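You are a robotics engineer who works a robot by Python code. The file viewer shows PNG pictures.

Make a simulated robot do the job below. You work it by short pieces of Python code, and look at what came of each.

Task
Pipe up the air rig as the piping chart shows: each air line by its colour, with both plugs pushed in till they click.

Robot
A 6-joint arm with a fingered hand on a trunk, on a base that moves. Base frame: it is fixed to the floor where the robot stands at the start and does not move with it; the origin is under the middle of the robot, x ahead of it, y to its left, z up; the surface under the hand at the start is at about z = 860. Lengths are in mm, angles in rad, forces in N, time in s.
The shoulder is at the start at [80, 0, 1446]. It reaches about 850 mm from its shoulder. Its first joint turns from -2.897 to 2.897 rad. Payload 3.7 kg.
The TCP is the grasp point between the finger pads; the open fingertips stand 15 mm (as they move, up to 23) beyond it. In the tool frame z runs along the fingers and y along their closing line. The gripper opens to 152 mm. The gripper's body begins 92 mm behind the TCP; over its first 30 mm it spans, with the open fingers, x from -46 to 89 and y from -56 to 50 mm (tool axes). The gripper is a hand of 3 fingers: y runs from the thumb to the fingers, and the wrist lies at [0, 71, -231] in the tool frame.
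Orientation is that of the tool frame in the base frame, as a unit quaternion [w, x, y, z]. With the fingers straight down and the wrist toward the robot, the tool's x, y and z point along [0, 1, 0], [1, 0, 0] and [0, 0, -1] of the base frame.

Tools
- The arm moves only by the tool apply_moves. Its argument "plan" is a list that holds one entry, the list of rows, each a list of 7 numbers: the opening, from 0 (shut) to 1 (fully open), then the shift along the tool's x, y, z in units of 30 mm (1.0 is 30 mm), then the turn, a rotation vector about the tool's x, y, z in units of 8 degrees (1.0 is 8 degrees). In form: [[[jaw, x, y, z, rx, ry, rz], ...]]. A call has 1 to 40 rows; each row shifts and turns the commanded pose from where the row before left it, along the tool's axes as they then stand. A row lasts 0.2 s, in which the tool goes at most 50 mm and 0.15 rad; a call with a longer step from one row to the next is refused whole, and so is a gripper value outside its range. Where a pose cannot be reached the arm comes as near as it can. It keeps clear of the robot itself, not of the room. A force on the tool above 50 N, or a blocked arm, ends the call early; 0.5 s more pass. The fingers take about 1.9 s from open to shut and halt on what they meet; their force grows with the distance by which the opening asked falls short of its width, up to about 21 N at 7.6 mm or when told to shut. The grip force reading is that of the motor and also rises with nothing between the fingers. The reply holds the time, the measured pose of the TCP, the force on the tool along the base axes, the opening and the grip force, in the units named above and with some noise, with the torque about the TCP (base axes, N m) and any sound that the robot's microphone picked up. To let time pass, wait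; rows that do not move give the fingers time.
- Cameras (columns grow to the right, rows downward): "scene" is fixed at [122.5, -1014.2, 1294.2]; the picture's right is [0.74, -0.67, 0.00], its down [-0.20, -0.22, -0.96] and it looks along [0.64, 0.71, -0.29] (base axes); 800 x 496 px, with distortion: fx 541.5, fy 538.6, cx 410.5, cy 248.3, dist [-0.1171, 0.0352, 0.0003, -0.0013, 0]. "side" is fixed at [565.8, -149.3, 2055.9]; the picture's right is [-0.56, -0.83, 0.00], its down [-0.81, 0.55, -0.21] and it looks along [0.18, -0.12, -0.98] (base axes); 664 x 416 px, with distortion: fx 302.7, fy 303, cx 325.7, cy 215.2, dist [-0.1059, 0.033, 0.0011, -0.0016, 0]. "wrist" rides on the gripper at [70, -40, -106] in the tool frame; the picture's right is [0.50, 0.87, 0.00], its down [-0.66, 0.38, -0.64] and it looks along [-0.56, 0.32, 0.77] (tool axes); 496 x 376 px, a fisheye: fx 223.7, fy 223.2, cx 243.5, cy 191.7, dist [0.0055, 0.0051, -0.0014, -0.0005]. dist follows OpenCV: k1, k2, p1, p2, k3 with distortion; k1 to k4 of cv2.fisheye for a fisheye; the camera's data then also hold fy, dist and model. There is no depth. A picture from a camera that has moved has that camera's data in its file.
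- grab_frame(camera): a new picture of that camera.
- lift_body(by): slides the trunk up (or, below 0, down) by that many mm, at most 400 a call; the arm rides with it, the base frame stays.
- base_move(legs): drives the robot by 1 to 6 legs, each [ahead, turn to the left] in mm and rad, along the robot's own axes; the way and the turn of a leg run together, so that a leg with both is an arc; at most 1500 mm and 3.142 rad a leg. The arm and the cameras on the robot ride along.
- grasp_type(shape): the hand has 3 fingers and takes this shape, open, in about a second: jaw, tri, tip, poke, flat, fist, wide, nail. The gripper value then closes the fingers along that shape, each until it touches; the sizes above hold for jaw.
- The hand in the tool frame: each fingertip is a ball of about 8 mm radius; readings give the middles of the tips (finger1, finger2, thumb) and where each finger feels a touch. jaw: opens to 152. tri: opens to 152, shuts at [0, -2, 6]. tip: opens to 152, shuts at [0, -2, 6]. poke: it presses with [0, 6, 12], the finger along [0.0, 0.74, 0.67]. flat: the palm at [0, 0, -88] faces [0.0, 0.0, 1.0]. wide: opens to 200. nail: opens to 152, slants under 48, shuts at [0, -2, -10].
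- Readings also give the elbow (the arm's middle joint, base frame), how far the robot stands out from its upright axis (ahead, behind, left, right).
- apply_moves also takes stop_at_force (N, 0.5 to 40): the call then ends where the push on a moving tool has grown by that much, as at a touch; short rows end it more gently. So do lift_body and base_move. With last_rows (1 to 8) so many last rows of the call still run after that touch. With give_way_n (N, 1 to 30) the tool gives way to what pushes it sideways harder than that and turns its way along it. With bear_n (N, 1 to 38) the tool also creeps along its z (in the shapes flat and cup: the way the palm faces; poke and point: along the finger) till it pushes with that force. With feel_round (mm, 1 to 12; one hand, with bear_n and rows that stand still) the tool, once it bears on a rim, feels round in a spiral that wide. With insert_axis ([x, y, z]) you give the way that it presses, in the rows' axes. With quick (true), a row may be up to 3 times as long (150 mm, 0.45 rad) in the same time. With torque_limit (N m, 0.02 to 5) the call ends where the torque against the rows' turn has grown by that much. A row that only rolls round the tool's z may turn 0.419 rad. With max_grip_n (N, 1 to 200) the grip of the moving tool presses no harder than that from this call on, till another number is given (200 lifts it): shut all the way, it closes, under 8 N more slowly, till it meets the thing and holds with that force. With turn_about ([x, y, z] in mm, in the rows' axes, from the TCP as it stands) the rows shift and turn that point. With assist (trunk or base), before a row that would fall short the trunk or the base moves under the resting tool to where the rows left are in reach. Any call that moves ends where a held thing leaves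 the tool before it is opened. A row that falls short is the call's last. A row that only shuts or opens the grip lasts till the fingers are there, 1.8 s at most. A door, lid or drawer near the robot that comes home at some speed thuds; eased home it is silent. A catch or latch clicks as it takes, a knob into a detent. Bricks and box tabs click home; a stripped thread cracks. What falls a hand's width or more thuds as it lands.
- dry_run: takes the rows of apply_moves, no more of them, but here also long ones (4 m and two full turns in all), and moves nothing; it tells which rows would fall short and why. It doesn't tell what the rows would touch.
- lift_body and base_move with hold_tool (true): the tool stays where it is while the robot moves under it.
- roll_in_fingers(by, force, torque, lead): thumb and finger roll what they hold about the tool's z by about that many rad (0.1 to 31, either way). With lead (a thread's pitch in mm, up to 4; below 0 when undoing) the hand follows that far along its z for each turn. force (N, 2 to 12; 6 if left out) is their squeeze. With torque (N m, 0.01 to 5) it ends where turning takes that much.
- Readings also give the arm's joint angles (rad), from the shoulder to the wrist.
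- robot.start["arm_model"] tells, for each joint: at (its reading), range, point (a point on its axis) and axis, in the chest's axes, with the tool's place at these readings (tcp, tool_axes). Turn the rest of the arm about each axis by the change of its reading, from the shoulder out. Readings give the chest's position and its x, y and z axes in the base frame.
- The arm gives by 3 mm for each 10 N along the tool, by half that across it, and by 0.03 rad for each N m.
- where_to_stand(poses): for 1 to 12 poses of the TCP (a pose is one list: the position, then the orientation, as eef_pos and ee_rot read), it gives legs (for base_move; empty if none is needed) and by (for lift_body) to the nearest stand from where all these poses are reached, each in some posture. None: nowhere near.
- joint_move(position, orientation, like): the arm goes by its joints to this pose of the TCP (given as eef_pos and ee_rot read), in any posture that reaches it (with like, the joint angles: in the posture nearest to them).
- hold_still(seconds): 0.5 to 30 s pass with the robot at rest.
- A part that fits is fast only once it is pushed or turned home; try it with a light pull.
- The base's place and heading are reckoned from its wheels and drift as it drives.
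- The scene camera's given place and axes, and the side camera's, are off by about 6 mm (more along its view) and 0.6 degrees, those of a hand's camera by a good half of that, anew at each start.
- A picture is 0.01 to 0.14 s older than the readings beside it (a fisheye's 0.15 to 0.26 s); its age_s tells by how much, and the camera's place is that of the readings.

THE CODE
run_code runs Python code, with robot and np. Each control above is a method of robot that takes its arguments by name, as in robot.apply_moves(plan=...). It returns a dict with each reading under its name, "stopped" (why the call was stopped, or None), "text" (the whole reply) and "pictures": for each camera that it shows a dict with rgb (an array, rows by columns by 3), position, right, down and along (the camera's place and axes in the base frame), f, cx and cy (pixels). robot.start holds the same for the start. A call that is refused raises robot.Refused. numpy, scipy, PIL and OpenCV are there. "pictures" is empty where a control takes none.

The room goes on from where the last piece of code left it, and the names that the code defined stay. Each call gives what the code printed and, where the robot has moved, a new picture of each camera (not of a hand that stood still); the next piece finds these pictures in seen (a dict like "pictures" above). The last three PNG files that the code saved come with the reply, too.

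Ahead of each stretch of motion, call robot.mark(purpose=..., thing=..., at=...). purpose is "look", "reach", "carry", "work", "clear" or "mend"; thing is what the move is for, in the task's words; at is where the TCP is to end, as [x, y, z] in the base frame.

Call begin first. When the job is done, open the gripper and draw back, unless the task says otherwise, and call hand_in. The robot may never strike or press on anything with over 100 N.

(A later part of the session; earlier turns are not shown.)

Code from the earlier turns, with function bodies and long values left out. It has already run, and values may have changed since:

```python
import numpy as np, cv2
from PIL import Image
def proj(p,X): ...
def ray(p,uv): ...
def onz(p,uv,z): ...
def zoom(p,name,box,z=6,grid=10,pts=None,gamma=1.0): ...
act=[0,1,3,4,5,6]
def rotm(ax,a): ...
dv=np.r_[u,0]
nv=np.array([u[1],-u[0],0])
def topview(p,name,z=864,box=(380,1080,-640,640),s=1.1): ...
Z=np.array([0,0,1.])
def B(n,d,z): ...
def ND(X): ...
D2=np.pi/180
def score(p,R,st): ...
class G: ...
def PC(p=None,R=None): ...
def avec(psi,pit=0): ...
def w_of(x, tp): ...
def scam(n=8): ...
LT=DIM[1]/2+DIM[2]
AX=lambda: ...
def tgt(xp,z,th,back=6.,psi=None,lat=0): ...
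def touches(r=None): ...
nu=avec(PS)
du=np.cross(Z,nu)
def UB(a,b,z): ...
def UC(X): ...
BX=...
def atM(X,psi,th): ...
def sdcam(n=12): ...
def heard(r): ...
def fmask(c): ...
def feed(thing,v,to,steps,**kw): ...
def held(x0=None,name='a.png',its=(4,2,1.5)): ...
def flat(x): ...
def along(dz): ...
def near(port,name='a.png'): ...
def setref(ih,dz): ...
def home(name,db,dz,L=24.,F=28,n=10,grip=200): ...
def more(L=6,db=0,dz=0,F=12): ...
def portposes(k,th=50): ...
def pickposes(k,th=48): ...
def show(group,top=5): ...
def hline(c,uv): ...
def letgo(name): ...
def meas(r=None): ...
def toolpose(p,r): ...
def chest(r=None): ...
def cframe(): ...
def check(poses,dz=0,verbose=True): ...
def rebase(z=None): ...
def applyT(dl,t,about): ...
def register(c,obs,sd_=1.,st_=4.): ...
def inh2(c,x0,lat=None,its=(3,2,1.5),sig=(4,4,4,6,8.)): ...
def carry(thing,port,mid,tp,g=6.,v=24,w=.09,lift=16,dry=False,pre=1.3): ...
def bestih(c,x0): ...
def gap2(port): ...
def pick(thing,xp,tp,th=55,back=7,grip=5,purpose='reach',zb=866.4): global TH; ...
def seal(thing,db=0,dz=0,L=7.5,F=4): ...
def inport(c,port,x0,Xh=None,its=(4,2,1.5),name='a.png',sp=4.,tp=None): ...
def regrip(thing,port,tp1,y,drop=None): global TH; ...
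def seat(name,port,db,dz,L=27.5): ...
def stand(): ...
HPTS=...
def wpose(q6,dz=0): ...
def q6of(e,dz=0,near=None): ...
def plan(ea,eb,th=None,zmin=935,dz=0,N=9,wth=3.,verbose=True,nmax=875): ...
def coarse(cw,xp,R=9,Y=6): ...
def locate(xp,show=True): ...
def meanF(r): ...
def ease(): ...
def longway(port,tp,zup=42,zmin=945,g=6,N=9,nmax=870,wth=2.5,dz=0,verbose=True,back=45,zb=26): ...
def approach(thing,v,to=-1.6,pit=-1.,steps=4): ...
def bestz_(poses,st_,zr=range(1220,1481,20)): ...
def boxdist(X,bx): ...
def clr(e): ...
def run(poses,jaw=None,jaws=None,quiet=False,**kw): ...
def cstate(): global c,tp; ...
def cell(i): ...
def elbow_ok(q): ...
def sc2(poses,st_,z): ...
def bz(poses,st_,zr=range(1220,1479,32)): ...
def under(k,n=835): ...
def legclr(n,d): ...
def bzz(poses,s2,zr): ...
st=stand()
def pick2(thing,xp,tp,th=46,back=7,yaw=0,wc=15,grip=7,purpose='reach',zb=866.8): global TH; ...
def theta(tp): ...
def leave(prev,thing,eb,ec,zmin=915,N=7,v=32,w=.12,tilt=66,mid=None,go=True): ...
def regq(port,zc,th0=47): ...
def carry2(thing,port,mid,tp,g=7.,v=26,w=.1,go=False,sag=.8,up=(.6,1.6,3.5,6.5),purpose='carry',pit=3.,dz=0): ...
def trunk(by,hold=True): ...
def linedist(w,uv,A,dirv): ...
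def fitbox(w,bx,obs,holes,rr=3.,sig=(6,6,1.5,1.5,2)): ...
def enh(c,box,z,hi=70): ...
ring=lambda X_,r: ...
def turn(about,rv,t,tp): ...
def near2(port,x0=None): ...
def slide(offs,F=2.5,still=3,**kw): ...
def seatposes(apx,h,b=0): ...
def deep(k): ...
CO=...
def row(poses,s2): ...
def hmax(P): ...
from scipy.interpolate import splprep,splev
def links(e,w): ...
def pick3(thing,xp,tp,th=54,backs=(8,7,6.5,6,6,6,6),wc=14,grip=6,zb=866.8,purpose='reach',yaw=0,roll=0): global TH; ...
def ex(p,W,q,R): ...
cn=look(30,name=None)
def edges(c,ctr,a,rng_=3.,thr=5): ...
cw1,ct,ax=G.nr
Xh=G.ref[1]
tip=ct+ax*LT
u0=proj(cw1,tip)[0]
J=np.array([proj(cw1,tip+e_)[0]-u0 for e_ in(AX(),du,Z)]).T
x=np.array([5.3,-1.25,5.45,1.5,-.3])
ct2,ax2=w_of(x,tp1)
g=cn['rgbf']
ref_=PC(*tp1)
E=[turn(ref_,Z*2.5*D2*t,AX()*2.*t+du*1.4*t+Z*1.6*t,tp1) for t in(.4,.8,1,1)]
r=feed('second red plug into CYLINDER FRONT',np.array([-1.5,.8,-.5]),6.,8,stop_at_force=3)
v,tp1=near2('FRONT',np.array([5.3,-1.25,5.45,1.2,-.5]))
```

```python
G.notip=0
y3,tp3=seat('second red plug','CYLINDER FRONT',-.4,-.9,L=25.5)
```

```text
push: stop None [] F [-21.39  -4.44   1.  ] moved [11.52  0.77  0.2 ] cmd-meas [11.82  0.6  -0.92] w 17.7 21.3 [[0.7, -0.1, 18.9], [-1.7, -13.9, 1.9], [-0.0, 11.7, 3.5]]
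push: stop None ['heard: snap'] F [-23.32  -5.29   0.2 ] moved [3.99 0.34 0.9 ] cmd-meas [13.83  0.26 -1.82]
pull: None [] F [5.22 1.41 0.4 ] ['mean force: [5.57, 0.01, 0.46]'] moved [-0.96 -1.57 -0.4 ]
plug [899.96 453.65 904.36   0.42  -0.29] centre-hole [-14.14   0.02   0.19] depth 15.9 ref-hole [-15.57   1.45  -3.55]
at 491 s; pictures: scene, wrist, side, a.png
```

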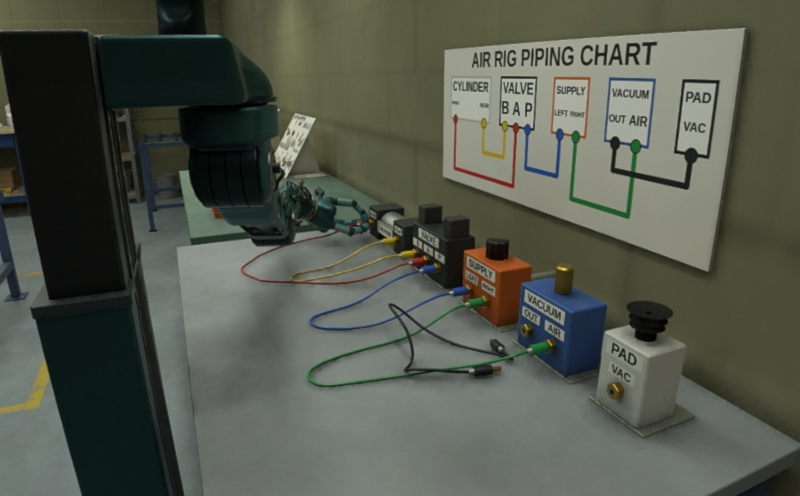

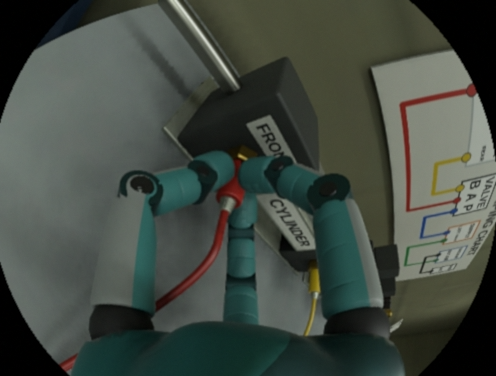

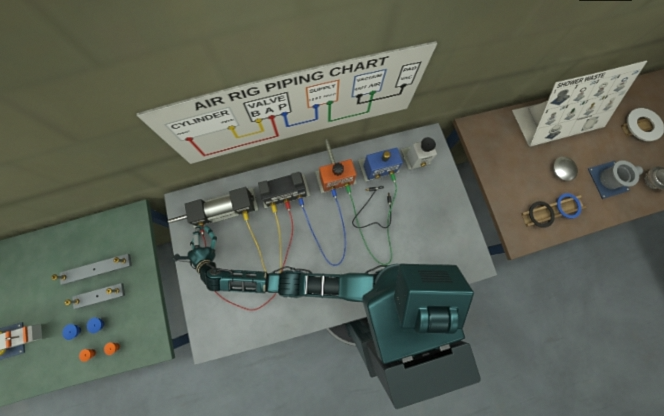

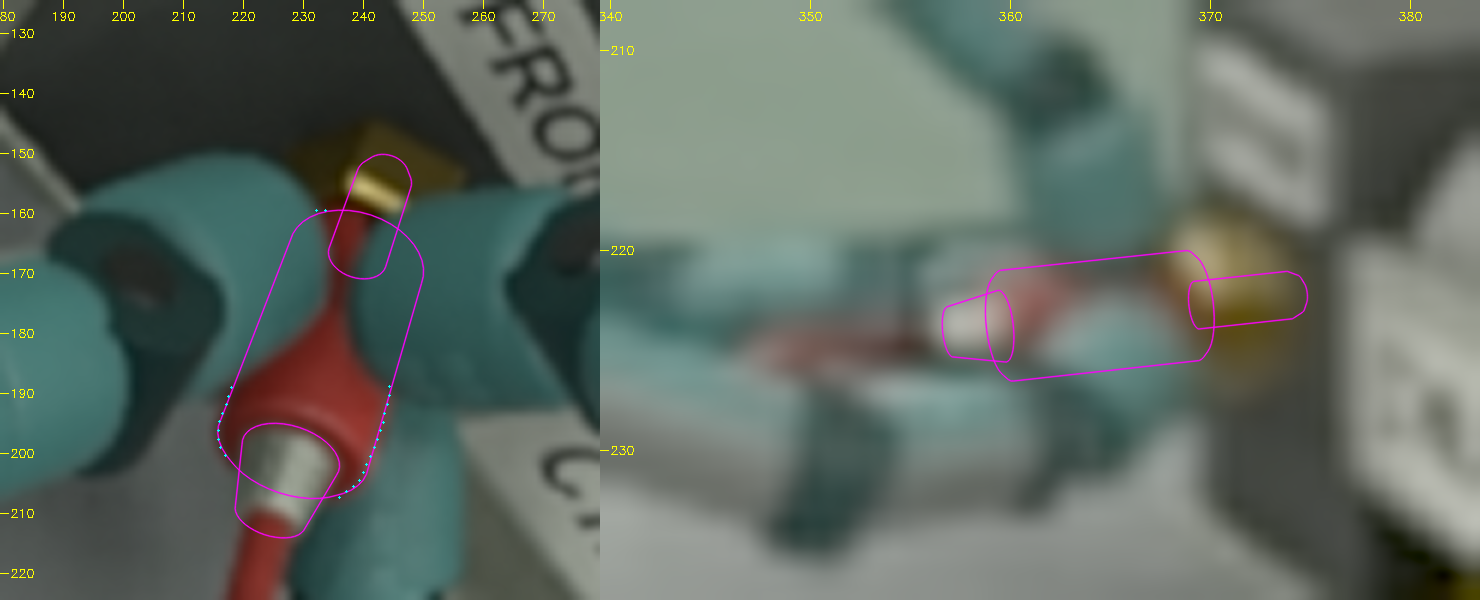

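```python
s=scam(24);sd=sdcam(24)
a=topview(sd,None,z=G.zp,box=(640,960,-440,-80),s=2.4);b=topview(s,None,z=G.zp,box=(640,960,-440,-80),s=2.4)
Image.fromarray(np.hstack([a,b])).save('a.png');zoom(s,'b.png',(380,290,560,395),8,gamma=.7);zoom(sd,'c.png',(345,170,410,240),13,gamma=.7);
```

```text
at 491 s; pictures: a.png, b.png, c.png
```

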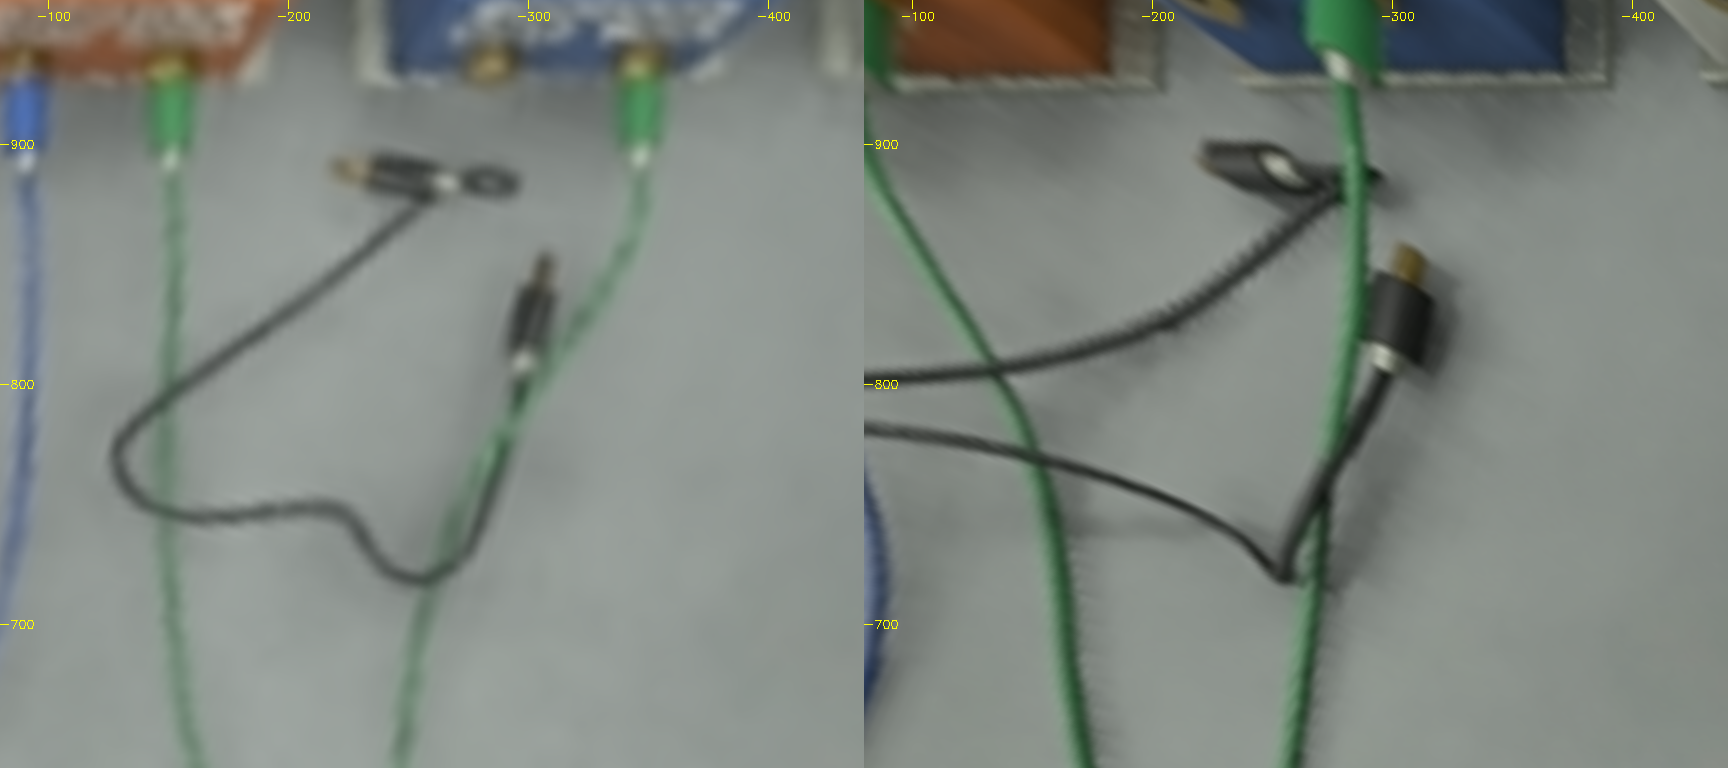

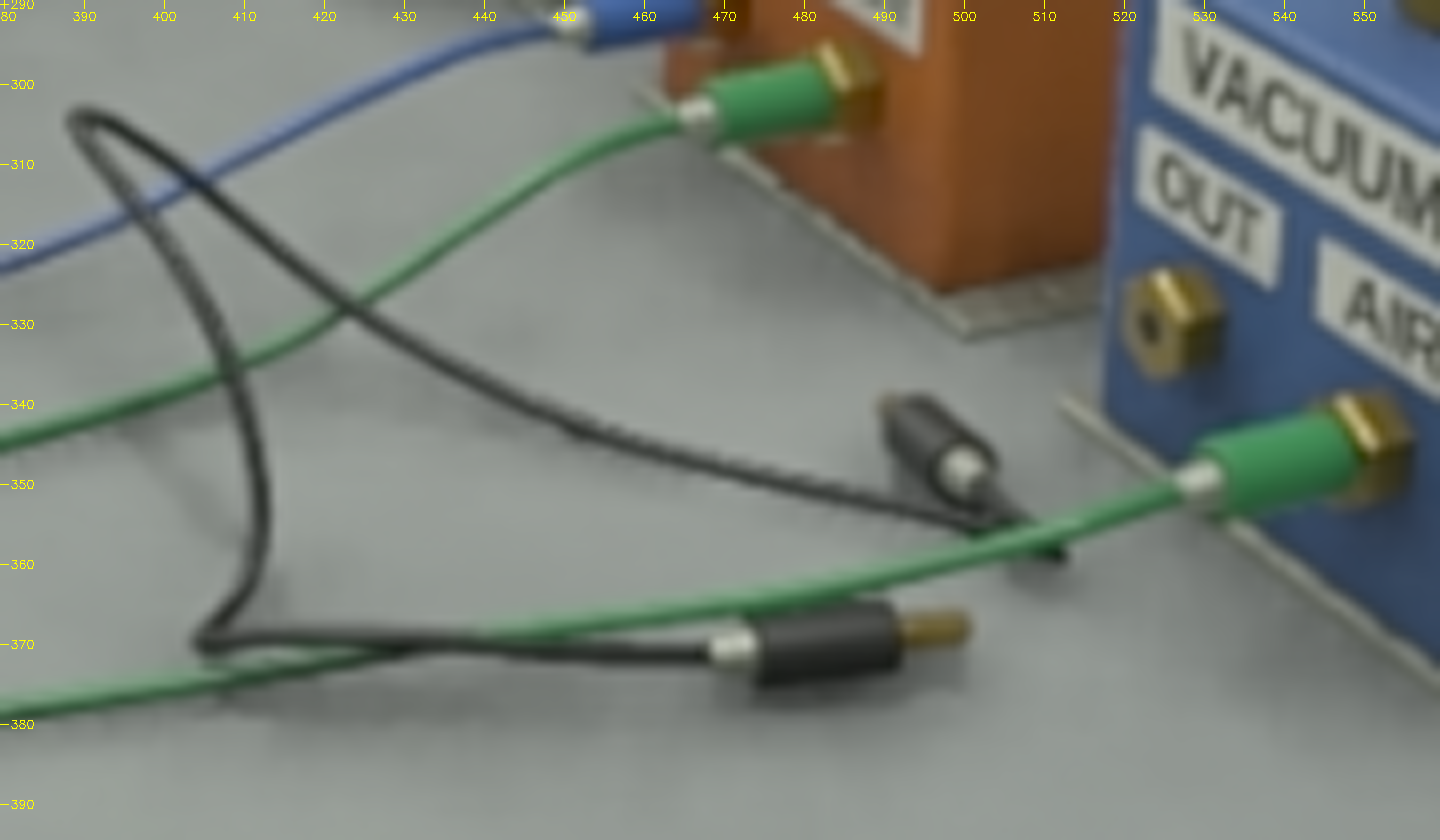

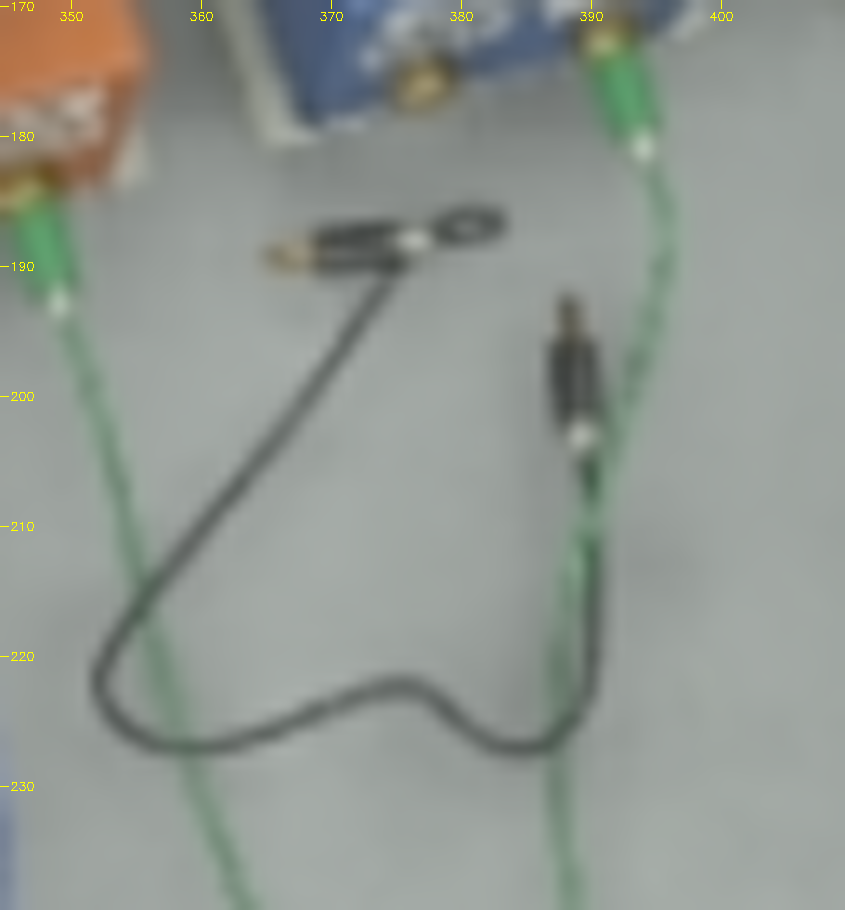

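```python
print(BX);print({k:ND(v).round().tolist() for k,v in G.X.items()})
CO.update(padL=(UB(BX['pad'][0],BX['pad'][3],BX['pad'][5]),-30),padR=(UB(BX['pad'][0],BX['pad'][2],BX['pad'][5]),35),vacR45=(CO['vacR'][0],42),vacL45=(CO['vacL'][0],-42),supR45=(CO['supR'][0],42))
ZR=(1300,1340,1380,1420,1450,1476)
def seat2(apx,h):
    hp=G.psi/D2+h;ac=avec(hp*D2);M=apx.copy();M[2]=0;z=apx[2]
    return [atM(M+Z*(z+dz)-ac*bk,hp,t) for dz,t,bk in((17,43,12),(9,42,0),(5,58,0),(-1,74,2),(12,75,20))]
for h in(-.4,-13,13):
    s2=[st[0],st[1],h*D2];print('heading',h,ZR)
    for k in('supL','supR','supR45','vacL','vacL45','vacR','vacR45','padL','padR'):print('  %7s'%k,row(seat2(*CO[k]),s2),ND(CO[k][0]).round())
    for k in('OUT','VAC'):print('  %7s'%k,row(deep(k),s2))
```

```text
{'sup': [12, 82, -95, 35, 864.3, 974.3], 'val': [12, 82, 105, 275, 864.3, 974.3], 'vac': [12, 82, -285, -155, 864.3, 974.3], 'pad': [12, 82, -430, -350, 864.3, 974.3], 'c1': [12, 92, 505, 575, 864.3, 947], 'c2': [12, 92, 325, 395, 864.3, 947]}
{'FRONT': [914.0, 453.0, 904.0], 'REAR': [915.0, 274.0, 904.0], 'B': [916.0, 158.0, 904.0], 'A': [916.0, 104.0, 904.0], 'P': [917.0, 49.0, 904.0], 'LEFT': [918.0, -86.0, 904.0], 'RIGHT': [918.0, -145.0, 904.0], 'OUT': [919.0, -275.0, 904.0], 'AIR': [919.0, -335.0, 904.0], 'VAC': [920.0, -476.0, 904.0], 'blueL': [788.0, 264.0, 867.0], 'blueR': [773.0, 226.0, 867.0], 'blackF': [597.0, 106.0, 867.0], 'blackN': [561.0, 122.0, 867.0], 'greenL': [770.0, -164.0, 867.0], 'greenR': [768.0, -204.0, 867.0], 'redL': [550.0, -233.0, 867.0], 'redR': [527.0, -266.0, 867.0], 'yR': [493.0, 217.0, 867.0], 'yL': [513.0, 252.0, 867.0]}
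heading -0.4 (1300, 1340, 1380, 1420, 1450, 1476)
     supL  0.04  0.21  0.36  0.36  0.37  0.39 [929. -51. 974.]
     supR -0.50 -0.44 -0.36 -0.26 -0.19 -0.12 [ 930. -181.  974.]
   supR45 -0.60 -0.54 -0.46 -0.36 -0.28 -0.21 [ 930. -181.  974.]
     vacL -0.08 -0.02 -0.13 -0.17 -0.16 -0.12 [ 931. -241.  974.]
   vacL45 -0.01  0.12  0.01 -0.03 -0.03  0.01 [ 931. -241.  974.]
     vacR -0.57 -0.49 -0.39 -0.29 -0.19 -1.00 [ 931. -371.  974.]
   vacR45 -0.60 -0.51 -0.41 -1.00 -1.00 -1.00 [ 931. -371.  974.]
     padL -0.11 -0.02  0.08  0.19  0.27  0.34 [ 932. -436.  974.]
     padR -1.00 -1.00 -1.00 -1.00 -1.00 -1.00 [ 932. -516.  974.]
      OUT  0.07  0.28  0.35  0.43  0.48  0.42
      VAC  0.04  0.12  0.20 -1.00 -1.00 -1.00
heading -13 (1300, 1340, 1380, 1420, 1450, 1476)
     supL  0.06  0.22  0.38  0.49  0.49  0.50 [929. -51. 974.]
     supR -0.48 -0.41 -0.33 -0.24 -0.16 -0.09 [ 930. -181.  974.]
   supR45 -0.58 -0.52 -0.44 -0.34 -0.26 -0.19 [ 930. -181.  974.]
     vacL -0.07 -0.03 -0.15 -0.18 -0.17 -0.14 [ 931. -241.  974.]
   vacL45 -0.00  0.16  0.08  0.03  0.04  0.07 [ 931. -241.  974.]
     vacR -0.57 -0.50 -0.40 -0.30 -0.21 -1.00 [ 931. -371.  974.]
   vacR45 -0.62 -0.53 -0.43 -1.00 -1.00 -1.00 [ 931. -371.  974.]
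     padL -0.11 -0.01  0.09  0.20  0.28  0.35 [ 932. -436.  974.]
     padR -1.00 -1.00 -1.00 -1.00 -1.00 -1.00 [ 932. -516.  974.]
      OUT  0.07  0.22  0.25  0.33  0.42  0.45
      VAC  0.05  0.12  0.21 -0.05 -1.00 -1.00
heading 13 (1300, 1340, 1380, 1420, 1450, 1476)
     supL  0.03  0.20  0.28  0.24  0.24  0.27 [929. -51. 974.]
     supR -0.51 -0.45 -0.37 -0.28 -0.20 -0.13 [ 930. -181.  974.]
   supR45 -0.61 -0.55 -0.47 -0.37 -0.29 -0.21 [ 930. -181.  974.]
     vacL -0.08  0.05  0.01 -0.03 -0.02  0.01 [ 931. -241.  974.]
   vacL45 -0.01  0.14  0.05  0.01  0.01  0.04 [ 931. -241.  974.]
     vacR -0.55 -0.47 -0.37 -0.26 -1.00 -1.00 [ 931. -371.  974.]
   vacR45 -0.57 -0.47 -1.00 -1.00 -1.00 -1.00 [ 931. -371.  974.]
     padL -0.10 -0.01  0.09  0.19  0.27  0.34 [ 932. -436.  974.]
     padR -1.00 -1.00 -1.00 -1.00 -1.00 -1.00 [ 932. -516.  974.]
      OUT  0.07  0.25  0.32  0.40  0.46  0.38
      VAC  0.05  0.14  0.04 -1.00 -1.00 -1.00
at 491 s; pictures: none, as the robot has not moved
```

```python
def dens(pts,n=400):
    pts=np.array(pts,float);tck,_=splprep(pts.T,s=.3,k=3);return np.array(splev(np.linspace(0,1,n),tck)).T
def curve3(sp,dp,n=40):
    A=dens(dp,n);Bq=dens(sp,500);RA=np.array([np.ravel(ray(sd,u)) for u in A]);RB=np.array([np.ravel(ray(s,u)) for u in Bq]);o1,o2=sd['position'],s['position']
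    N_=np.cross(RA[:,None],RB[None]);nn=np.linalg.norm(N_,axis=2);D=np.abs(N_@(o2-o1))/nn;t=(np.cross(o2-o1,RB)[None]*N_).sum(2)/nn**2;X=o1+RA[:,None]*t[...,None]
    cost=D**2+np.clip(861-X[...,2],0,None)**2*2;acc=cost[0]+np.arange(500)*.5;bp=[]
    for i in range(1,n):
        dist=np.linalg.norm(X[i][:,None]-X[i-1][None],axis=2);M=acc[None]+dist**2*.02+np.where(np.arange(500)[None]<=np.arange(500)[:,None],0,1e9);j=M.argmin(1);bp.append(j);acc=M.min(1)+cost[i]
    j=(acc+(499-np.arange(500))*.5).argmin();idx=[j]
    for b_ in bp[::-1]:j=b_[j];idx.append(j)
    idx=idx[::-1];return np.array([X[i,j] for i,j in enumerate(idx)]),np.array([D[i,j] for i,j in enumerate(idx)])
sp=[(471,371),(450,371),(430,370),(415,369.3),(406,369.5),(404.5,370),(406,369),(409,366),(412,359),(412,350),(410,338),(405,325),(398,315),(392,308),(389.5,304.3),(395,305.5),(405,313),(422,327),(440,337.5),(455,344),(475,349.5),(495,353.5),(505,356)]
dp=[(389.3,203),(390,210),(390,218),(389.5,223.5),(385,227),(381,226),(378,223),(374,222.3),(368,224.5),(360,227),(354.5,226),(352,222),(355,216.5),(362,208),(369,199),(375,190.5)]
KB,e_=curve3(sp,dp);L_=np.r_[0,np.cumsum(np.linalg.norm(np.diff(KB,axis=0),axis=1))]
for X_,l_,ee in zip(KB,L_,e_):print(round(l_),ND(X_).round(),round(ee,1),end=' | ')
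spg=[(529.5,350),(515,355),(500,358.7),(480,363),(460,366),(440,369),(420,372),(400,375.5),(380,378.5)];dpg=[(394,181),(395.5,186),(395.5,191),(393,200),(390,210),(388,217),(387.3,224),(387.7,232),(388.5,240)]
KG,e_=curve3(spg,dpg,14);print('\ngreen',[ND(X_).round().tolist() for X_ in KG],e_.round(1))
zoom(s,'a.png',(590,285,700,440),6,gamma=.7,pts=proj(s,np.array([UB(47,-390,z) for z in(974.3,990,1005,1020)]+[UB(12,-350,974.3),UB(12,-430,974.3),UB(82,-430,974.3)])));
```

```text
0 [ 809. -298.  867.] 0.3 | 12 [ 798. -296.  868.] 0.3 | 23 [ 787. -293.  869.] 0.2 | 34 [ 777. -290.  871.] 0.0 | 45 [ 766. -286.  872.] 0.3 | 56 [ 756. -283.  873.] 0.0 | 68 [ 745. -279.  875.] 0.1 | 79 [ 734. -275.  875.] 0.2 | 90 [ 725. -269.  875.] 0.3 | 101 [ 720. -260.  871.] 0.3 | 112 [ 720. -251.  865.] 0.5 | 122 [ 725. -243.  861.] 0.3 | 133 [ 733. -236.  860.] 0.4 | 146 [ 741. -228.  866.] 0.5 | 167 [ 745. -217.  884.] 1.6 | 194 [ 744. -202.  907.] 1.5 | 211 [ 742. -190.  918.] 0.2 | 224 [ 740. -178.  923.] 0.0 | 236 [ 737. -167.  927.] 0.0 | 247 [ 736. -156.  930.] 0.1 | 257 [ 736. -146.  930.] 0.9 | 268 [ 739. -137.  925.] 1.4 | 279 [ 745. -128.  922.] 0.1 | 291 [ 754. -123.  917.] 0.3 | 304 [ 765. -123.  909.] 0.2 | 321 [ 775. -128.  897.] 0.1 | 336 [ 784. -138.  888.] 0.2 | 351 [ 792. -148.  881.] 0.2 | 365 [ 800. -158.  876.] 0.1 | 378 [ 807. -168.  872.] 0.3 | 390 [ 814. -177.  868.] 0.1 | 402 [ 821. -187.  866.] 0.3 | 414 [ 828. -196.  864.] 0.3 | 425 [ 834. -205.  863.] 0.3 | 436 [ 841. -214.  862.] 0.1 | 447 [ 848. -223.  861.] 0.1 | 459 [ 855. -232.  861.] 0.3 | 470 [ 862. -241.  862.] 0.4 | 481 [ 869. -249.  862.] 0.2 | 493 [ 877. -258.  862.] 0.4 | 
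green [[885.0, -335.0, 904.0], [866.0, -334.0, 901.0], [848.0, -330.0, 898.0], [832.0, -323.0, 893.0], [817.0, -314.0, 888.0], [802.0, -304.0, 883.0], [787.0, -294.0, 878.0], [771.0, -284.0, 873.0], [755.0, -275.0, 869.0], [738.0, -268.0, 866.0], [721.0, -262.0, 864.0], [703.0, -257.0, 862.0], [685.0, -253.0, 861.0], [666.0, -251.0, 860.0]] [ 0.5  0.1  0.   0.2  0.   0.2  0.   0.1  0.1  0.   0.1  0.1  0.  12.7]
at 491 s; pictures: a.png
```

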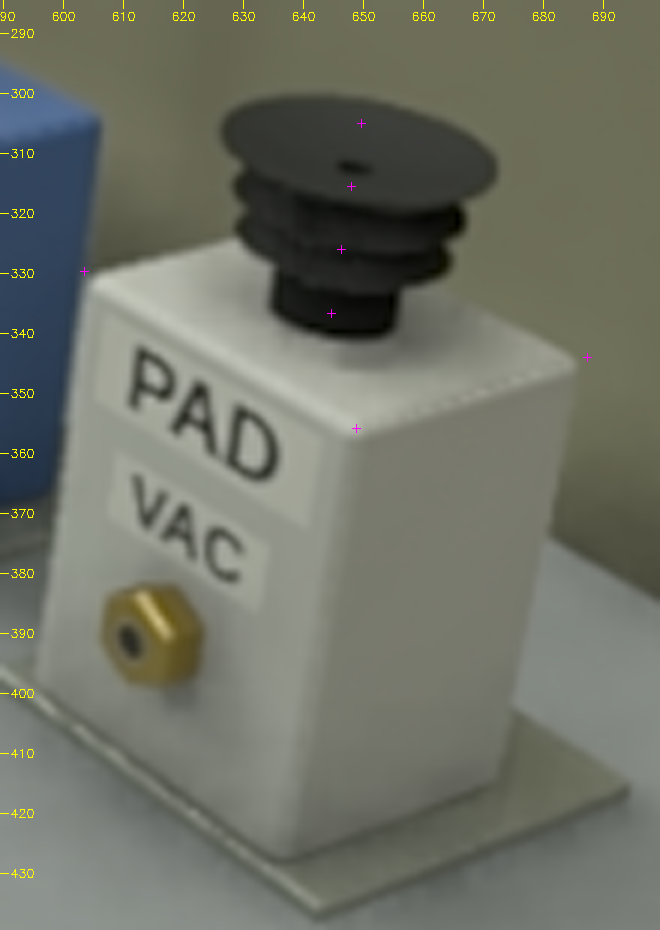

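```python
print('right edge',[ND(onz(s,uv,859.4)).round() for uv in((720,398),(798,447),(760,475))])
for zc in(1476,1420):
  for h in(15,0,-20,-40):
    print('trunk',zc,'heading',h,'d: -330 -380 -430 -480 -530')
    for n in(840,790,740,690):
        print('  ',n,' '.join('%5.2f'%max(-1,sc2([tgt([n,d,0,h],z,52,6) for z in(867,890)],st,zc)) for d in(-330,-380,-430,-480,-530)))
def hoseR(psi,th,sgn=1):
    # fingers point down, tilted by th toward heading psi; tool x horizontal across that heading
    a=avec(psi*D2);z=a*np.sin(th*D2)-Z*np.cos(th*D2);y=sgn*(a*np.cos(th*D2)+Z*np.sin(th*D2));return np.array([np.cross(y,z),y,z]).T
for sgn in(1,-1):
  for th in(-10,0,10,20,30,45,60):
    R_=hoseR(0,th,sgn);e=(B(736,-150,930)-R_[:,2]*6,R_);m,q=score(*e,(*st,1476));print(sgn,th,row([e],st),None if q is None else q[act].round(2))
```

```text
right edge [array([1108., -511.,  859.]), array([1101., -634.,  859.]), array([1007., -644.,  859.])]
trunk 1476 heading 15 d: -330 -380 -430 -480 -530
   840  0.14  0.17 -1.00 -1.00 -1.00
   790  0.05  0.07  0.11 -1.00 -1.00
   740 -0.03 -0.01  0.06 -1.00 -1.00
   690 -0.11 -0.08 -0.01 -1.00 -1.00
trunk 1476 heading 0 d: -330 -380 -430 -480 -530
   840  0.28  0.26  0.28 -1.00 -1.00
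   790  0.18  0.16  0.18  0.08 -1.00
   740  0.07  0.06  0.09  0.16 -1.00
   690 -0.03 -0.02  0.01  0.09 -1.00
trunk 1476 heading -20 d: -330 -380 -430 -480 -530
   840  0.50  0.50  0.47  0.35  0.05
   790  0.37  0.39  0.36  0.36  0.19
   740  0.32  0.27  0.25  0.26  0.25
   690  0.16  0.14  0.14  0.17  0.24
trunk 1476 heading -40 d: -330 -380 -430 -480 -530
   840  0.21  0.48  0.64  0.53  0.37
   790  0.03  0.33  0.56  0.59  0.45
   740  0.07  0.33  0.51  0.51  0.49
   690  0.39  0.43  0.40  0.39  0.41
trunk 1420 heading 15 d: -330 -380 -430 -480 -530
   840 -0.04 -0.03  0.01 -1.00 -1.00
   790 -0.13 -0.13 -0.09  0.02 -1.00
   740 -0.22 -0.21 -0.17 -0.07 -1.00
   690 -0.31 -0.29 -0.24 -0.14 -1.00
trunk 1420 heading 0 d: -330 -380 -430 -480 -530
   840  0.12  0.09  0.09  0.13 -1.00
   790  0.01 -0.01 -0.01  0.03  0.11
   740 -0.10 -0.12 -0.10 -0.05  0.05
   690 -0.21 -0.21 -0.19 -0.13 -0.02
trunk 1420 heading -20 d: -330 -380 -430 -480 -530
   840  0.42  0.35  0.31  0.30  0.32
   790  0.31  0.23  0.20  0.19  0.22
   740  0.16  0.11  0.09  0.09  0.13
   690  0.00 -0.02 -0.03 -0.00  0.04
trunk 1420 heading -40 d: -330 -380 -430 -480 -530
   840  0.15  0.44  0.61  0.57  0.56
   790 -0.03  0.29  0.51  0.47  0.45
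   740  0.02  0.30  0.38  0.35  0.35
   690  0.35  0.28  0.24  0.23  0.24
1 -10 -1.00 -1.00 -0.96 -0.81 -0.70 -0.60 [ 0.03  0.12  1.62 -0.05 -2.61 -0.06]
1 0 -1.00 -1.00 -0.88 -0.73 -0.61 -0.51 [ 0.03  0.01  1.82 -0.04 -2.52 -0.06]
1 10 -1.00 -0.93 -0.76 -0.60 -0.48 -0.38 [ 0.04 -0.11  1.98 -0.03 -2.39 -0.06]
1 20 -0.99 -0.79 -0.60 -0.43 -0.30 -0.20 [ 0.05 -0.24  2.1  -0.02 -2.21 -0.06]
1 30 -0.81 -0.58 -0.38 -0.23 -0.32 -0.36 [ 0.06 -0.37  2.17 -0.01 -1.97 -0.07]
1 45 -0.36 -0.63 -0.84 -0.94 -0.96 -0.96 [ 0.09 -0.56  2.18  0.01 -1.54 -0.1 ]
1 60 -1.00 -1.00 -1.00 -1.00 -1.00 -1.00 [ 0.18 -0.69  2.08  0.07 -1.05 -0.21]
-1 -10 -0.12 -0.10 -0.10 -0.09 -0.09 -0.08 [ 0.05 -0.28  2.12  0.03 -1.32  3.09]
-1 0 -0.16 -0.09 -0.21 -0.39 -0.47 -0.50 [ 0.06 -0.41  2.18  0.05 -1.07  3.06]
-1 10 -0.23 -0.52 -0.75 -0.87 -0.90 -0.90 [ 0.09 -0.54  2.19  0.1  -0.78  3.01]
-1 20 -0.85 -1.00 -1.00 -1.00 -1.00 -1.00 [ 0.13 -0.64  2.14  0.26 -0.47  2.84]
-1 30 -1.00 -1.00 -1.00 -1.00 -1.00 -1.00 [ 0.21 -0.71  2.05  1.05 -0.24  2.03]
-1 45 -1.00 -1.00 -1.00 -1.00 -0.99 -0.91 [ 0.76 -0.73  1.83  1.92 -0.82  1.  ]
-1 60 -0.37 -0.38 -0.37 -0.35 -0.32 -0.29 [ 2.36 -0.61  1.52  1.16 -2.29  0.82]
at 491 s; pictures: none, as the robot has not moved
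```

```python
tck,_=splprep(KB[14:32].T,u=L_[14:32],s=14);KP=lambda s_:np.array(splev(s_,tck));KT=lambda s_:(lambda v:v/np.linalg.norm(v))(np.array(splev(s_,tck,der=1)))
res_=[]
for s_ in(235,250,262,275,288,300):
    X_,t=KP(s_),KT(s_);print(s_,ND(X_).round(),ND(t).round(2))
    b1=-Z+t*t[2];b1/=np.linalg.norm(b1);b2=np.cross(t,b1)
    for az in range(-80,81,10):
      for sk in(-20,0,20):
        z=(b1*np.cos(az*D2)+b2*np.sin(az*D2))*np.cos(sk*D2)+t*np.sin(sk*D2);x=t-z*(t@z);x/=np.linalg.norm(x)
        for k in range(6):
            xx=rotm(z,k*60*D2)@x;R_=np.array([xx,np.cross(z,xx),z]).T;e=(X_-z*3,R_);W_=e[0]+HPTS[1:,:3]@R_.T
            if (W_[:,2]-HPTS[1:,3]).min()<895 or (W_@nv+HPTS[1:,3]).max()>925:continue
            m=sc2([e,(e[0]-z*35,R_)],st,1476)
            if m>.15:res_.append((round(m,2),s_,az,sk,k,round(np.degrees(np.arctan2(z@dv,z@nv))),round(np.degrees(np.arccos(-z[2]))),score(*e,(*st,1476))[1][act].round(1).tolist()))
res_.sort(reverse=True);print(len(res_))
for x in [x for x in res_ if x[3]==0][:22]+res_[:10]:print(*x)
```

```text
235 [ 737. -168.  927.] [-0.25  0.93  0.27]
250 [ 735. -153.  930.] [ 0.07  1.   -0.  ]
262 [ 738. -142.  928.] [ 0.37  0.9  -0.23]
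275 [ 744. -131.  924.] [ 0.58  0.7  -0.41]
288 [ 752. -124.  918.] [ 0.72  0.38 -0.58]
300 [ 760. -122.  911.] [ 0.75 -0.02 -0.66]
100
0.34 235 10 0 3 138 19 [0.4, -0.2, 2.0, 0.5, -1.5, 2.6]
0.32 235 10 0 4 138 19 [0.1, -0.2, 2.0, -0.2, -1.5, -2.5]
0.27 262 10 0 2 -150 16 [0.0, -0.2, 2.0, 0.3, -1.5, 2.5]
0.26 300 -40 0 2 -130 55 [-0.6, 0.3, 1.1, -0.8, -1.7, -2.6]
0.26 262 20 0 3 -170 24 [-0.2, -0.1, 1.9, -0.4, -1.6, -2.7]
0.25 300 30 0 1 137 49 [0.4, 0.2, 1.3, 0.7, -1.7, 2.7]
0.25 262 10 0 3 -150 16 [-0.3, -0.2, 2.0, -0.5, -1.5, -2.6]
0.25 235 20 0 3 158 25 [0.3, -0.1, 1.9, 0.4, -1.7, 2.7]
0.24 300 20 0 1 149 45 [0.3, 0.2, 1.4, 0.6, -1.7, 2.7]
0.24 275 -20 0 3 -88 31 [-0.8, -0.2, 1.8, -1.1, -1.7, -2.0]
0.23 300 10 0 1 163 42 [0.2, 0.2, 1.4, 0.5, -1.7, 2.7]
0.23 300 -30 0 2 -141 49 [-0.5, 0.2, 1.2, -0.7, -1.7, -2.6]
0.23 275 -10 0 3 -107 26 [-0.6, -0.1, 1.8, -1.0, -1.7, -2.1]
0.22 275 -30 0 3 -75 38 [-0.9, -0.2, 1.7, -1.2, -1.7, -1.9]
0.22 262 20 0 2 -170 24 [0.1, -0.1, 1.9, 0.3, -1.7, 2.5]
0.22 235 20 0 4 158 25 [0.1, -0.1, 1.9, -0.3, -1.7, -2.6]
0.21 300 -20 0 2 -153 45 [-0.4, 0.2, 1.3, -0.6, -1.7, -2.6]
0.21 288 -30 0 1 -107 45 [-0.4, 0.0, 1.7, -0.1, -1.7, 2.4]
0.21 275 -20 0 1 -88 31 [-0.3, -0.2, 2.0, 0.1, -1.7, 2.0]
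0.2 275 0 0 3 -130 24 [-0.5, -0.1, 1.8, -0.8, -1.7, -2.3]
0.19 300 -10 0 2 -167 42 [-0.2, 0.2, 1.4, -0.4, -1.8, -2.6]
0.18 262 30 0 3 179 33 [-0.1, 0.0, 1.8, -0.3, -1.7, -2.7]
0.37 300 -50 20 2 -103 47 [-0.7, 0.0, 1.5, -0.9, -1.5, -2.6]
0.36 300 -40 20 2 -112 40 [-0.6, -0.0, 1.6, -0.8, -1.6, -2.6]
0.35 300 40 20 2 108 40 [0.3, -0.1, 1.8, 0.1, -1.5, -2.4]
0.34 300 30 20 2 119 33 [0.2, -0.1, 1.8, 0.0, -1.6, -2.5]
0.34 300 -30 20 2 -123 33 [-0.5, -0.0, 1.7, -0.7, -1.6, -2.6]
0.34 300 -30 20 1 -123 33 [-0.3, -0.0, 1.8, -0.0, -1.6, 2.6]
0.34 300 -40 20 1 -112 40 [-0.4, -0.0, 1.7, -0.2, -1.6, 2.6]
0.34 235 10 0 3 138 19 [0.4, -0.2, 2.0, 0.5, -1.5, 2.6]
0.33 300 -20 20 2 -137 27 [-0.4, -0.0, 1.7, -0.6, -1.6, -2.6]
0.33 300 -20 20 1 -137 27 [-0.2, -0.0, 1.8, 0.1, -1.6, 2.6]
at 491 s; pictures: none, as the robot has not moved
```

```python
def gpose(s_,az,sk,k):
    X_,t=KP(s_),KT(s_);b1=-Z+t*t[2];b1/=np.linalg.norm(b1);b2=np.cross(t,b1)
    z=(b1*np.cos(az*D2)+b2*np.sin(az*D2))*np.cos(sk*D2)+t*np.sin(sk*D2);x=t-z*(t@z);x/=np.linalg.norm(x);xx=rotm(z,k*60*D2)@x;return X_,np.array([xx,np.cross(z,xx),z]).T
def hpose(X_,psi,th,k,tilt=0):
    # hose tangent (toward kF) = left of heading psi; fingers tilted th from straight down toward psi
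    a=avec(psi*D2);t=np.cross(Z,a);M=rotm(a,tilt*D2);z=M@(a*np.sin(th*D2)-Z*np.cos(th*D2));t=M@t;xx=rotm(z,k*60*D2)@t;R_=np.array([xx,np.cross(z,xx),z]).T;return X_-z*3,R_
TH_=(-70,-50,-30,-10,10,30,50,70,90,110)
for k in(1,3):
    print('k',k,TH_)
    for X_ in((770,-450,1260),(780,-460,1190),(720,-425,1100),(640,-380,1000),(580,-345,930),(540,-322,895)):
        print('  ',X_,' '.join('%5.2f'%max(-1,sc2([hpose(B(*X_),-30,th,k)],st,1476)) for th in TH_))
```

```text
k 1 (-70, -50, -30, -10, 10, 30, 50, 70, 90, 110)
   (770, -450, 1260) -1.00 -1.00 -0.84 -0.80 -0.72 -0.59 -0.39 -0.10  0.22  0.45
   (780, -460, 1190) -1.00 -1.00 -0.71 -0.75 -0.67 -0.52 -0.28  0.03  0.33  0.52
   (720, -425, 1100) -1.00 -1.00 -0.77 -0.76 -0.66 -0.48 -0.22  0.03  0.21  0.30
   (640, -380, 1000) -1.00 -0.56 -0.72 -0.68 -0.56 -0.36 -0.18 -0.08 -0.03  0.00
   (580, -345, 930) -1.00 -0.44 -0.59 -0.54 -0.40 -0.24 -0.15 -0.12 -0.07 -1.00
   (540, -322, 895) -1.00 -0.37 -0.50 -0.44 -0.30 -0.17 -0.12 -0.09 -0.07 -1.00
k 3 (-70, -50, -30, -10, 10, 30, 50, 70, 90, 110)
   (770, -450, 1260) -0.28 -0.41 -0.41 -0.32 -0.13 -0.04 -0.03  0.12  0.38  0.06
   (780, -460, 1190) -1.00 -0.20 -0.21 -0.10  0.05  0.14  0.16  0.36  0.39  0.02
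   (720, -425, 1100) -0.09 -0.18 -0.13  0.04  0.21  0.17  0.31  0.53  0.43  0.10
   (640, -380, 1000) -0.02 -0.02  0.09  0.33  0.27  0.37  0.51  0.26 -0.01 -1.00
   (580, -345, 930)  0.15  0.17  0.32  0.39  0.44  0.39  0.07 -0.16 -1.00 -1.00
   (540, -322, 895)  0.24  0.28  0.41  0.50  0.50  0.15 -0.13 -0.27 -1.00 -1.00
at 491 s; pictures: none, as the robot has not moved
```

```python
for k in(2,3,4):
    print('k',k,TH_)
    for X_ in((770,-450,1260),(780,-460,1190),(720,-425,1100),(640,-380,1000),(580,-345,930),(540,-322,895)):
        ms=[max(-1,sc2([hpose(B(*X_),-30,th,k)],st,1476)) for th in TH_];th=TH_[int(np.argmax(ms))]
        print('  ',X_,' '.join('%5.2f'%m for m in ms),score(*hpose(B(*X_),-30,th,k),(*st,1476))[1][act].round(1))
print('pick',score(*tgt([790,-500,0,-30],867,52,6),(*st,1476))[1][act].round(1))
for s_ in(262,275,288):
  for k in(1,2,3):
    print(s_,k,[(az,sk,round(float(sc2([(gpose(s_,az,sk,k)[0],gpose(s_,az,sk,k)[1])],st,1476)),2),round(float(score(*gpose(s_,az,sk,k),(*st,1476))[1][6]),1)) for az in(-30,-10,10) for sk in(0,15)])
```

```text
k 2 (-70, -50, -30, -10, 10, 30, 50, 70, 90, 110)
   (770, -450, 1260) -1.00 -0.51 -0.51 -0.42 -0.26 -0.03  0.13  0.20  0.41  0.53 [ 1.4 -0.1  1.9  2.2 -1.5  0.3]
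   (780, -460, 1190) -1.00 -0.27 -0.37 -0.31 -0.15  0.09  0.29  0.41  0.55  0.40 [ 1.4 -0.1  1.9  1.9 -1.5  0.6]
   (720, -425, 1100) -1.00 -0.36 -0.37 -0.28 -0.10  0.11  0.27  0.30  0.21  0.03 [ 1.6 -0.2  2.   1.6 -1.7  0.8]
   (640, -380, 1000) -1.00 -0.30 -0.29 -0.19 -0.05  0.03 -0.02 -0.13 -0.25 -1.00 [ 1.7 -0.2  2.1  1.1 -2.   1.2]
   (580, -345, 930) -0.09 -0.18 -0.17 -0.09 -0.04 -0.11 -0.24 -0.35 -1.00 -1.00 [ 1.7 -0.2  2.   0.8 -2.   1.2]
   (540, -322, 895) -0.06 -0.11 -0.10 -0.06 -0.08 -0.20 -0.33 -0.35 -1.00 -1.00 [ 1.5 -0.2  1.9  0.5 -2.1  1.3]
k 3 (-70, -50, -30, -10, 10, 30, 50, 70, 90, 110)
   (770, -450, 1260) -0.28 -0.41 -0.41 -0.32 -0.13 -0.04 -0.03  0.12  0.38  0.06 [ 1.3 -0.3  2.2  2.3 -0.7  1.3]
   (780, -460, 1190) -1.00 -0.20 -0.21 -0.10  0.05  0.14  0.16  0.36  0.39  0.02 [ 1.2 -0.2  1.9  2.4 -0.9  1. ]
   (720, -425, 1100) -0.09 -0.18 -0.13  0.04  0.21  0.17  0.31  0.53  0.43  0.10 [ 1.6 -0.4  2.   2.  -1.1  1.4]
   (640, -380, 1000) -0.02 -0.02  0.09  0.33  0.27  0.37  0.51  0.26 -0.01 -1.00 [ 2.  -0.4  1.9  1.6 -1.5  1.5]
   (580, -345, 930)  0.15  0.17  0.32  0.39  0.44  0.39  0.07 -0.16 -1.00 -1.00 [ 1.7 -0.4  2.1  0.8 -1.4  1.9]
   (540, -322, 895)  0.24  0.28  0.41  0.50  0.50  0.15 -0.13 -0.27 -1.00 -1.00 [ 2.  -0.5  2.   0.9 -1.5  1.6]
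k 4 (-70, -50, -30, -10, 10, 30, 50, 70, 90, 110)
   (770, -450, 1260) -0.17 -0.28 -0.29 -0.28 -0.20 -0.00 -0.12 -0.04  0.09  0.12 [ 0.9 -0.3  2.   0.5  0.5 -2.4]
   (780, -460, 1190) -1.00 -0.12 -0.15 -0.10  0.03  0.12  0.06  0.20  0.09  0.20 [ 1.  -0.3  2.4 -0.3 -0.5 -1.9]
   (720, -425, 1100) -0.00 -0.10 -0.08  0.02  0.21  0.09  0.06  0.06  0.13 -0.14 [ 0.8  0.1  2.4 -0.4 -1.7 -2.6]
   (640, -380, 1000)  0.04  0.03  0.12  0.33  0.16  0.11  0.43  0.59  0.62  0.13 [ 2.1 -0.4  1.3  2.2 -1.3  1.9]
   (580, -345, 930)  0.18  0.19  0.34  0.13  0.09  0.44  0.36  0.09  0.08 -1.00 [ 1.9 -0.6  2.1  0.9 -0.7  2.6]
   (540, -322, 895)  0.27  0.31  0.29  0.02 -0.08  0.45 -0.02 -0.17 -1.00 -1.00 [ 2.4 -0.6  1.9  1.1 -1.1  2.1]
pick [ 1.2  0.2  1.1  0.8 -1.4 -0.1]
262 1 [(-30, 0, -0.59, 1.4), (-30, 15, -0.61, 0.9), (-10, 0, 0.15, 1.5), (-10, 15, 0.08, 1.2), (10, 0, -0.1, 1.6), (10, 15, -0.1, 1.5)]
262 2 [(-30, 0, -0.97, 2.7), (-30, 15, -1.1, 1.4), (-10, 0, -0.5, 2.4), (-10, 15, -0.6, 2.0), (10, 0, 0.26, 2.5), (10, 15, 0.1, 2.3)]
262 3 [(-30, 0, -0.26, -1.8), (-30, 15, -0.91, -1.6), (-10, 0, -0.27, -2.3), (-10, 15, -0.77, -2.4), (10, 0, 0.24, -2.6), (10, 15, -0.08, -2.7)]
275 1 [(-30, 0, 0.08, 2.0), (-30, 15, -0.4, 1.7), (-10, 0, 0.21, 1.9), (-10, 15, 0.15, 1.7), (10, 0, 0.05, 2.0), (10, 15, 0.11, 1.9)]
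275 2 [(-30, 0, -0.08, -3.0), (-30, 15, -0.64, 0.0), (-10, 0, -0.02, 3.0), (-10, 15, -0.38, 2.8), (10, 0, 0.07, 2.9), (10, 15, 0.17, 2.8)]
275 3 [(-30, 0, 0.33, -1.9), (-30, 15, -0.05, -1.7), (-10, 0, 0.34, -2.1), (-10, 15, 0.0, -2.1), (10, 0, 0.25, -2.3), (10, 15, 0.39, -2.3)]
288 1 [(-30, 0, 0.31, 2.4), (-30, 15, 0.34, 2.2), (-10, 0, 0.22, 2.4), (-10, 15, 0.35, 2.2), (10, 0, 0.17, 2.4), (10, 15, 0.28, 2.3)]
288 2 [(-30, 0, 0.13, -2.9), (-30, 15, 0.17, -2.8), (-10, 0, 0.05, -2.9), (-10, 15, 0.07, -2.9), (10, 0, 0.02, -3.0), (10, 15, 0.04, -3.0)]
288 3 [(-30, 0, 0.09, -1.9), (-30, 15, 0.2, -1.8), (-10, 0, 0.07, -2.0), (-10, 15, 0.17, -1.9), (10, 0, 0.04, -2.1), (10, 15, 0.11, -2.0)]
at 491 s; pictures: none, as the robot has not moved
```

```python
for k in(1,2):
 for psi in(-50,-70):
    a_=np.array([np.cos(psi*D2),np.sin(psi*D2)]);c0=np.array([765,-470.]);print('k',k,'psi',psi,TH_[2:])
    for b,z in((0,1260),(0,1190),(70,1100),(160,1000),(230,930),(280,895)):
        X_=(*(c0-a_*b),z);ms=[max(-1,sc2([hpose(B(*X_),psi,th,k)],st,1476)) for th in TH_[2:]];th=TH_[2:][int(np.argmax(ms))]
        print('  ',np.round(X_),' '.join('%5.2f'%m for m in ms),score(*hpose(B(*X_),psi,th,k),(*st,1476))[1][act].round(1))
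for h in(-50,-70,-90):
    print('heading',h,'d: -400 -450 -500 -550')
    for n in(840,780,720,660):print('  ',n,' '.join('%5.2f'%max(-1,sc2([tgt([n,d,0,h],z,52,6) for z in(867,890)],st,1476)) for d in(-400,-450,-500,-550)))
```

```text
k 1 psi -50 (-30, -10, 10, 30, 50, 70, 90, 110)
   [ 765. -470. 1260.] -0.64 -0.63 -0.59 -0.50 -0.31 -0.01  0.08  0.32 [ 1.3 -0.2  2.2  1.3 -1.1 -0.1]
   [ 765. -470. 1190.] -0.57 -0.59 -0.53 -0.41 -0.14  0.13  0.28  0.36 [ 1.3 -0.3  2.   1.4 -1.  -0.4]
   [ 720. -416. 1100.] -0.60 -0.58 -0.49 -0.29  0.06  0.22  0.40  0.41 [ 1.4 -0.4  1.7  1.6 -1.2 -0.9]
   [ 662. -347. 1000.] -0.56 -0.50 -0.34 -0.06  0.27  0.38  0.30  0.28 [ 1.8 -0.6  2.1  1.  -1.6 -0.3]
   [ 617. -294.  930.] -0.46 -0.37 -0.16  0.11  0.18 -0.01 -0.10 -0.08 [ 2.  -0.6  2.1  0.6 -1.8 -0.3]
   [ 585. -256.  895.] -0.40 -0.28 -0.07  0.11  0.02 -0.26 -0.10 -1.00 [ 1.8 -0.6  2.1  0.4 -1.9 -0. ]
k 1 psi -70 (-30, -10, 10, 30, 50, 70, 90, 110)
   [ 765. -470. 1260.] -0.44 -0.45 -0.47 -0.44 -0.28 -0.08  0.02  0.06 [ 0.8 -0.3  2.3  0.4 -0.5  0.5]
   [ 765. -470. 1190.] -0.39 -0.41 -0.39 -0.29 -0.01  0.06  0.07 -0.01 [ 0.8 -0.3  2.3  0.3 -0.8  0.9]
   [ 741. -404. 1100.] -0.37 -0.36 -0.28 -0.07  0.08 -0.35 -0.65 -0.47 [ 0.8 -0.2  2.5  0.4 -1.6  1.3]
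   [ 710. -320. 1000.] -0.28 -0.20 -0.01 -0.05 -0.80 -1.00 -0.98 -0.50 [ 0.9 -0.1  2.2  0.7 -2.   1.6]
   [ 686. -254.  930.] -0.15 -0.00 -0.04 -0.80 -1.00 -0.45  0.08  0.07 [-1.1 -0.4  1.3 -1.2 -1.5 -2.9]
   [ 669. -207.  895.] -0.05  0.15 -0.47 -1.00 -0.54  0.15  0.28 -1.00 [-1.4 -0.2  1.  -1.1 -1.6 -2.7]
k 2 psi -50 (-30, -10, 10, 30, 50, 70, 90, 110)
   [ 765. -470. 1260.] -0.37 -0.32 -0.19  0.03 -0.01  0.05  0.28  0.41 [ 1.2 -0.2  2.   2.2 -1.1  0. ]
   [ 765. -470. 1190.] -0.27 -0.21 -0.06  0.19  0.12  0.25  0.36  0.44 [ 1.2 -0.2  1.7  2.3 -1.2 -0.2]
   [ 720. -416. 1100.] -0.24 -0.14  0.07  0.15  0.20  0.39  0.42  0.42 [ 1.4 -0.3  1.4  2.2 -1.6 -0.4]
   [ 662. -347. 1000.] -0.13  0.04  0.28  0.28  0.46  0.19  0.00 -0.15 [ 1.8 -0.6  2.1  1.3 -1.5  0.8]
   [ 617. -294.  930.]  0.02  0.21  0.39  0.32 -0.16 -0.43 -0.40 -1.00 [ 1.5 -0.5  2.2  0.8 -1.6  1.5]
   [ 585. -256.  895.]  0.10  0.28  0.35 -0.07 -0.41 -0.47 -1.00 -1.00 [ 1.7 -0.6  2.1  0.8 -1.7  1.2]
k 2 psi -70 (-30, -10, 10, 30, 50, 70, 90, 110)
   [ 765. -470. 1260.] -0.27 -0.25 -0.17  0.04 -0.08 -0.01  0.07  0.16 [ 0.9 -0.3  2.  -0.6  0.6  2.5]
   [ 765. -470. 1190.] -0.16 -0.11  0.02  0.11  0.06  0.11 -0.03  0.19 [ 0.9 -0.3  1.7  2.7 -0.8 -0.8]
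   [ 741. -404. 1100.] -0.09  0.01  0.21  0.09 -0.27 -0.64 -0.52 -0.07 [ 1.   0.1  2.4  0.4 -1.8  2.5]
   [ 710. -320. 1000.]  0.10  0.30  0.05 -0.70 -1.00 -1.00 -0.58  0.04 [ 0.9 -0.1  2.2  0.5 -1.7  2.6]
   [ 686. -254.  930.]  0.32  0.05 -0.68 -1.00 -0.57  0.06  0.09 -1.00 [ 1.  -0.1  1.9  0.6 -1.7  2.6]
   [ 669. -207.  895.]  0.26 -0.36 -1.00 -0.71  0.16  0.08 -1.00 -1.00 [ 0.9 -0.2  1.9  0.6 -1.5  2.6]
heading -50 d: -400 -450 -500 -550
   840  0.50  0.64  0.53  0.37
   780  0.29  0.54  0.61  0.47
   720  0.32  0.48  0.60  0.52
   660  0.49  0.47  0.47  0.48
heading -70 d: -400 -450 -500 -550
   840  0.52  0.65  0.56  0.44
   780  0.14  0.42  0.66  0.55
   720 -0.02  0.29  0.51  0.62
   660  0.20  0.39  0.50  0.58
heading -90 d: -400 -450 -500 -550
   840  0.64  0.58  0.50  0.39
   780  0.33  0.55  0.63  0.54
   720 -0.09  0.22  0.50  0.63
   660 -0.27  0.11  0.38  0.57
at 491 s; pictures: none, as the robot has not moved
```

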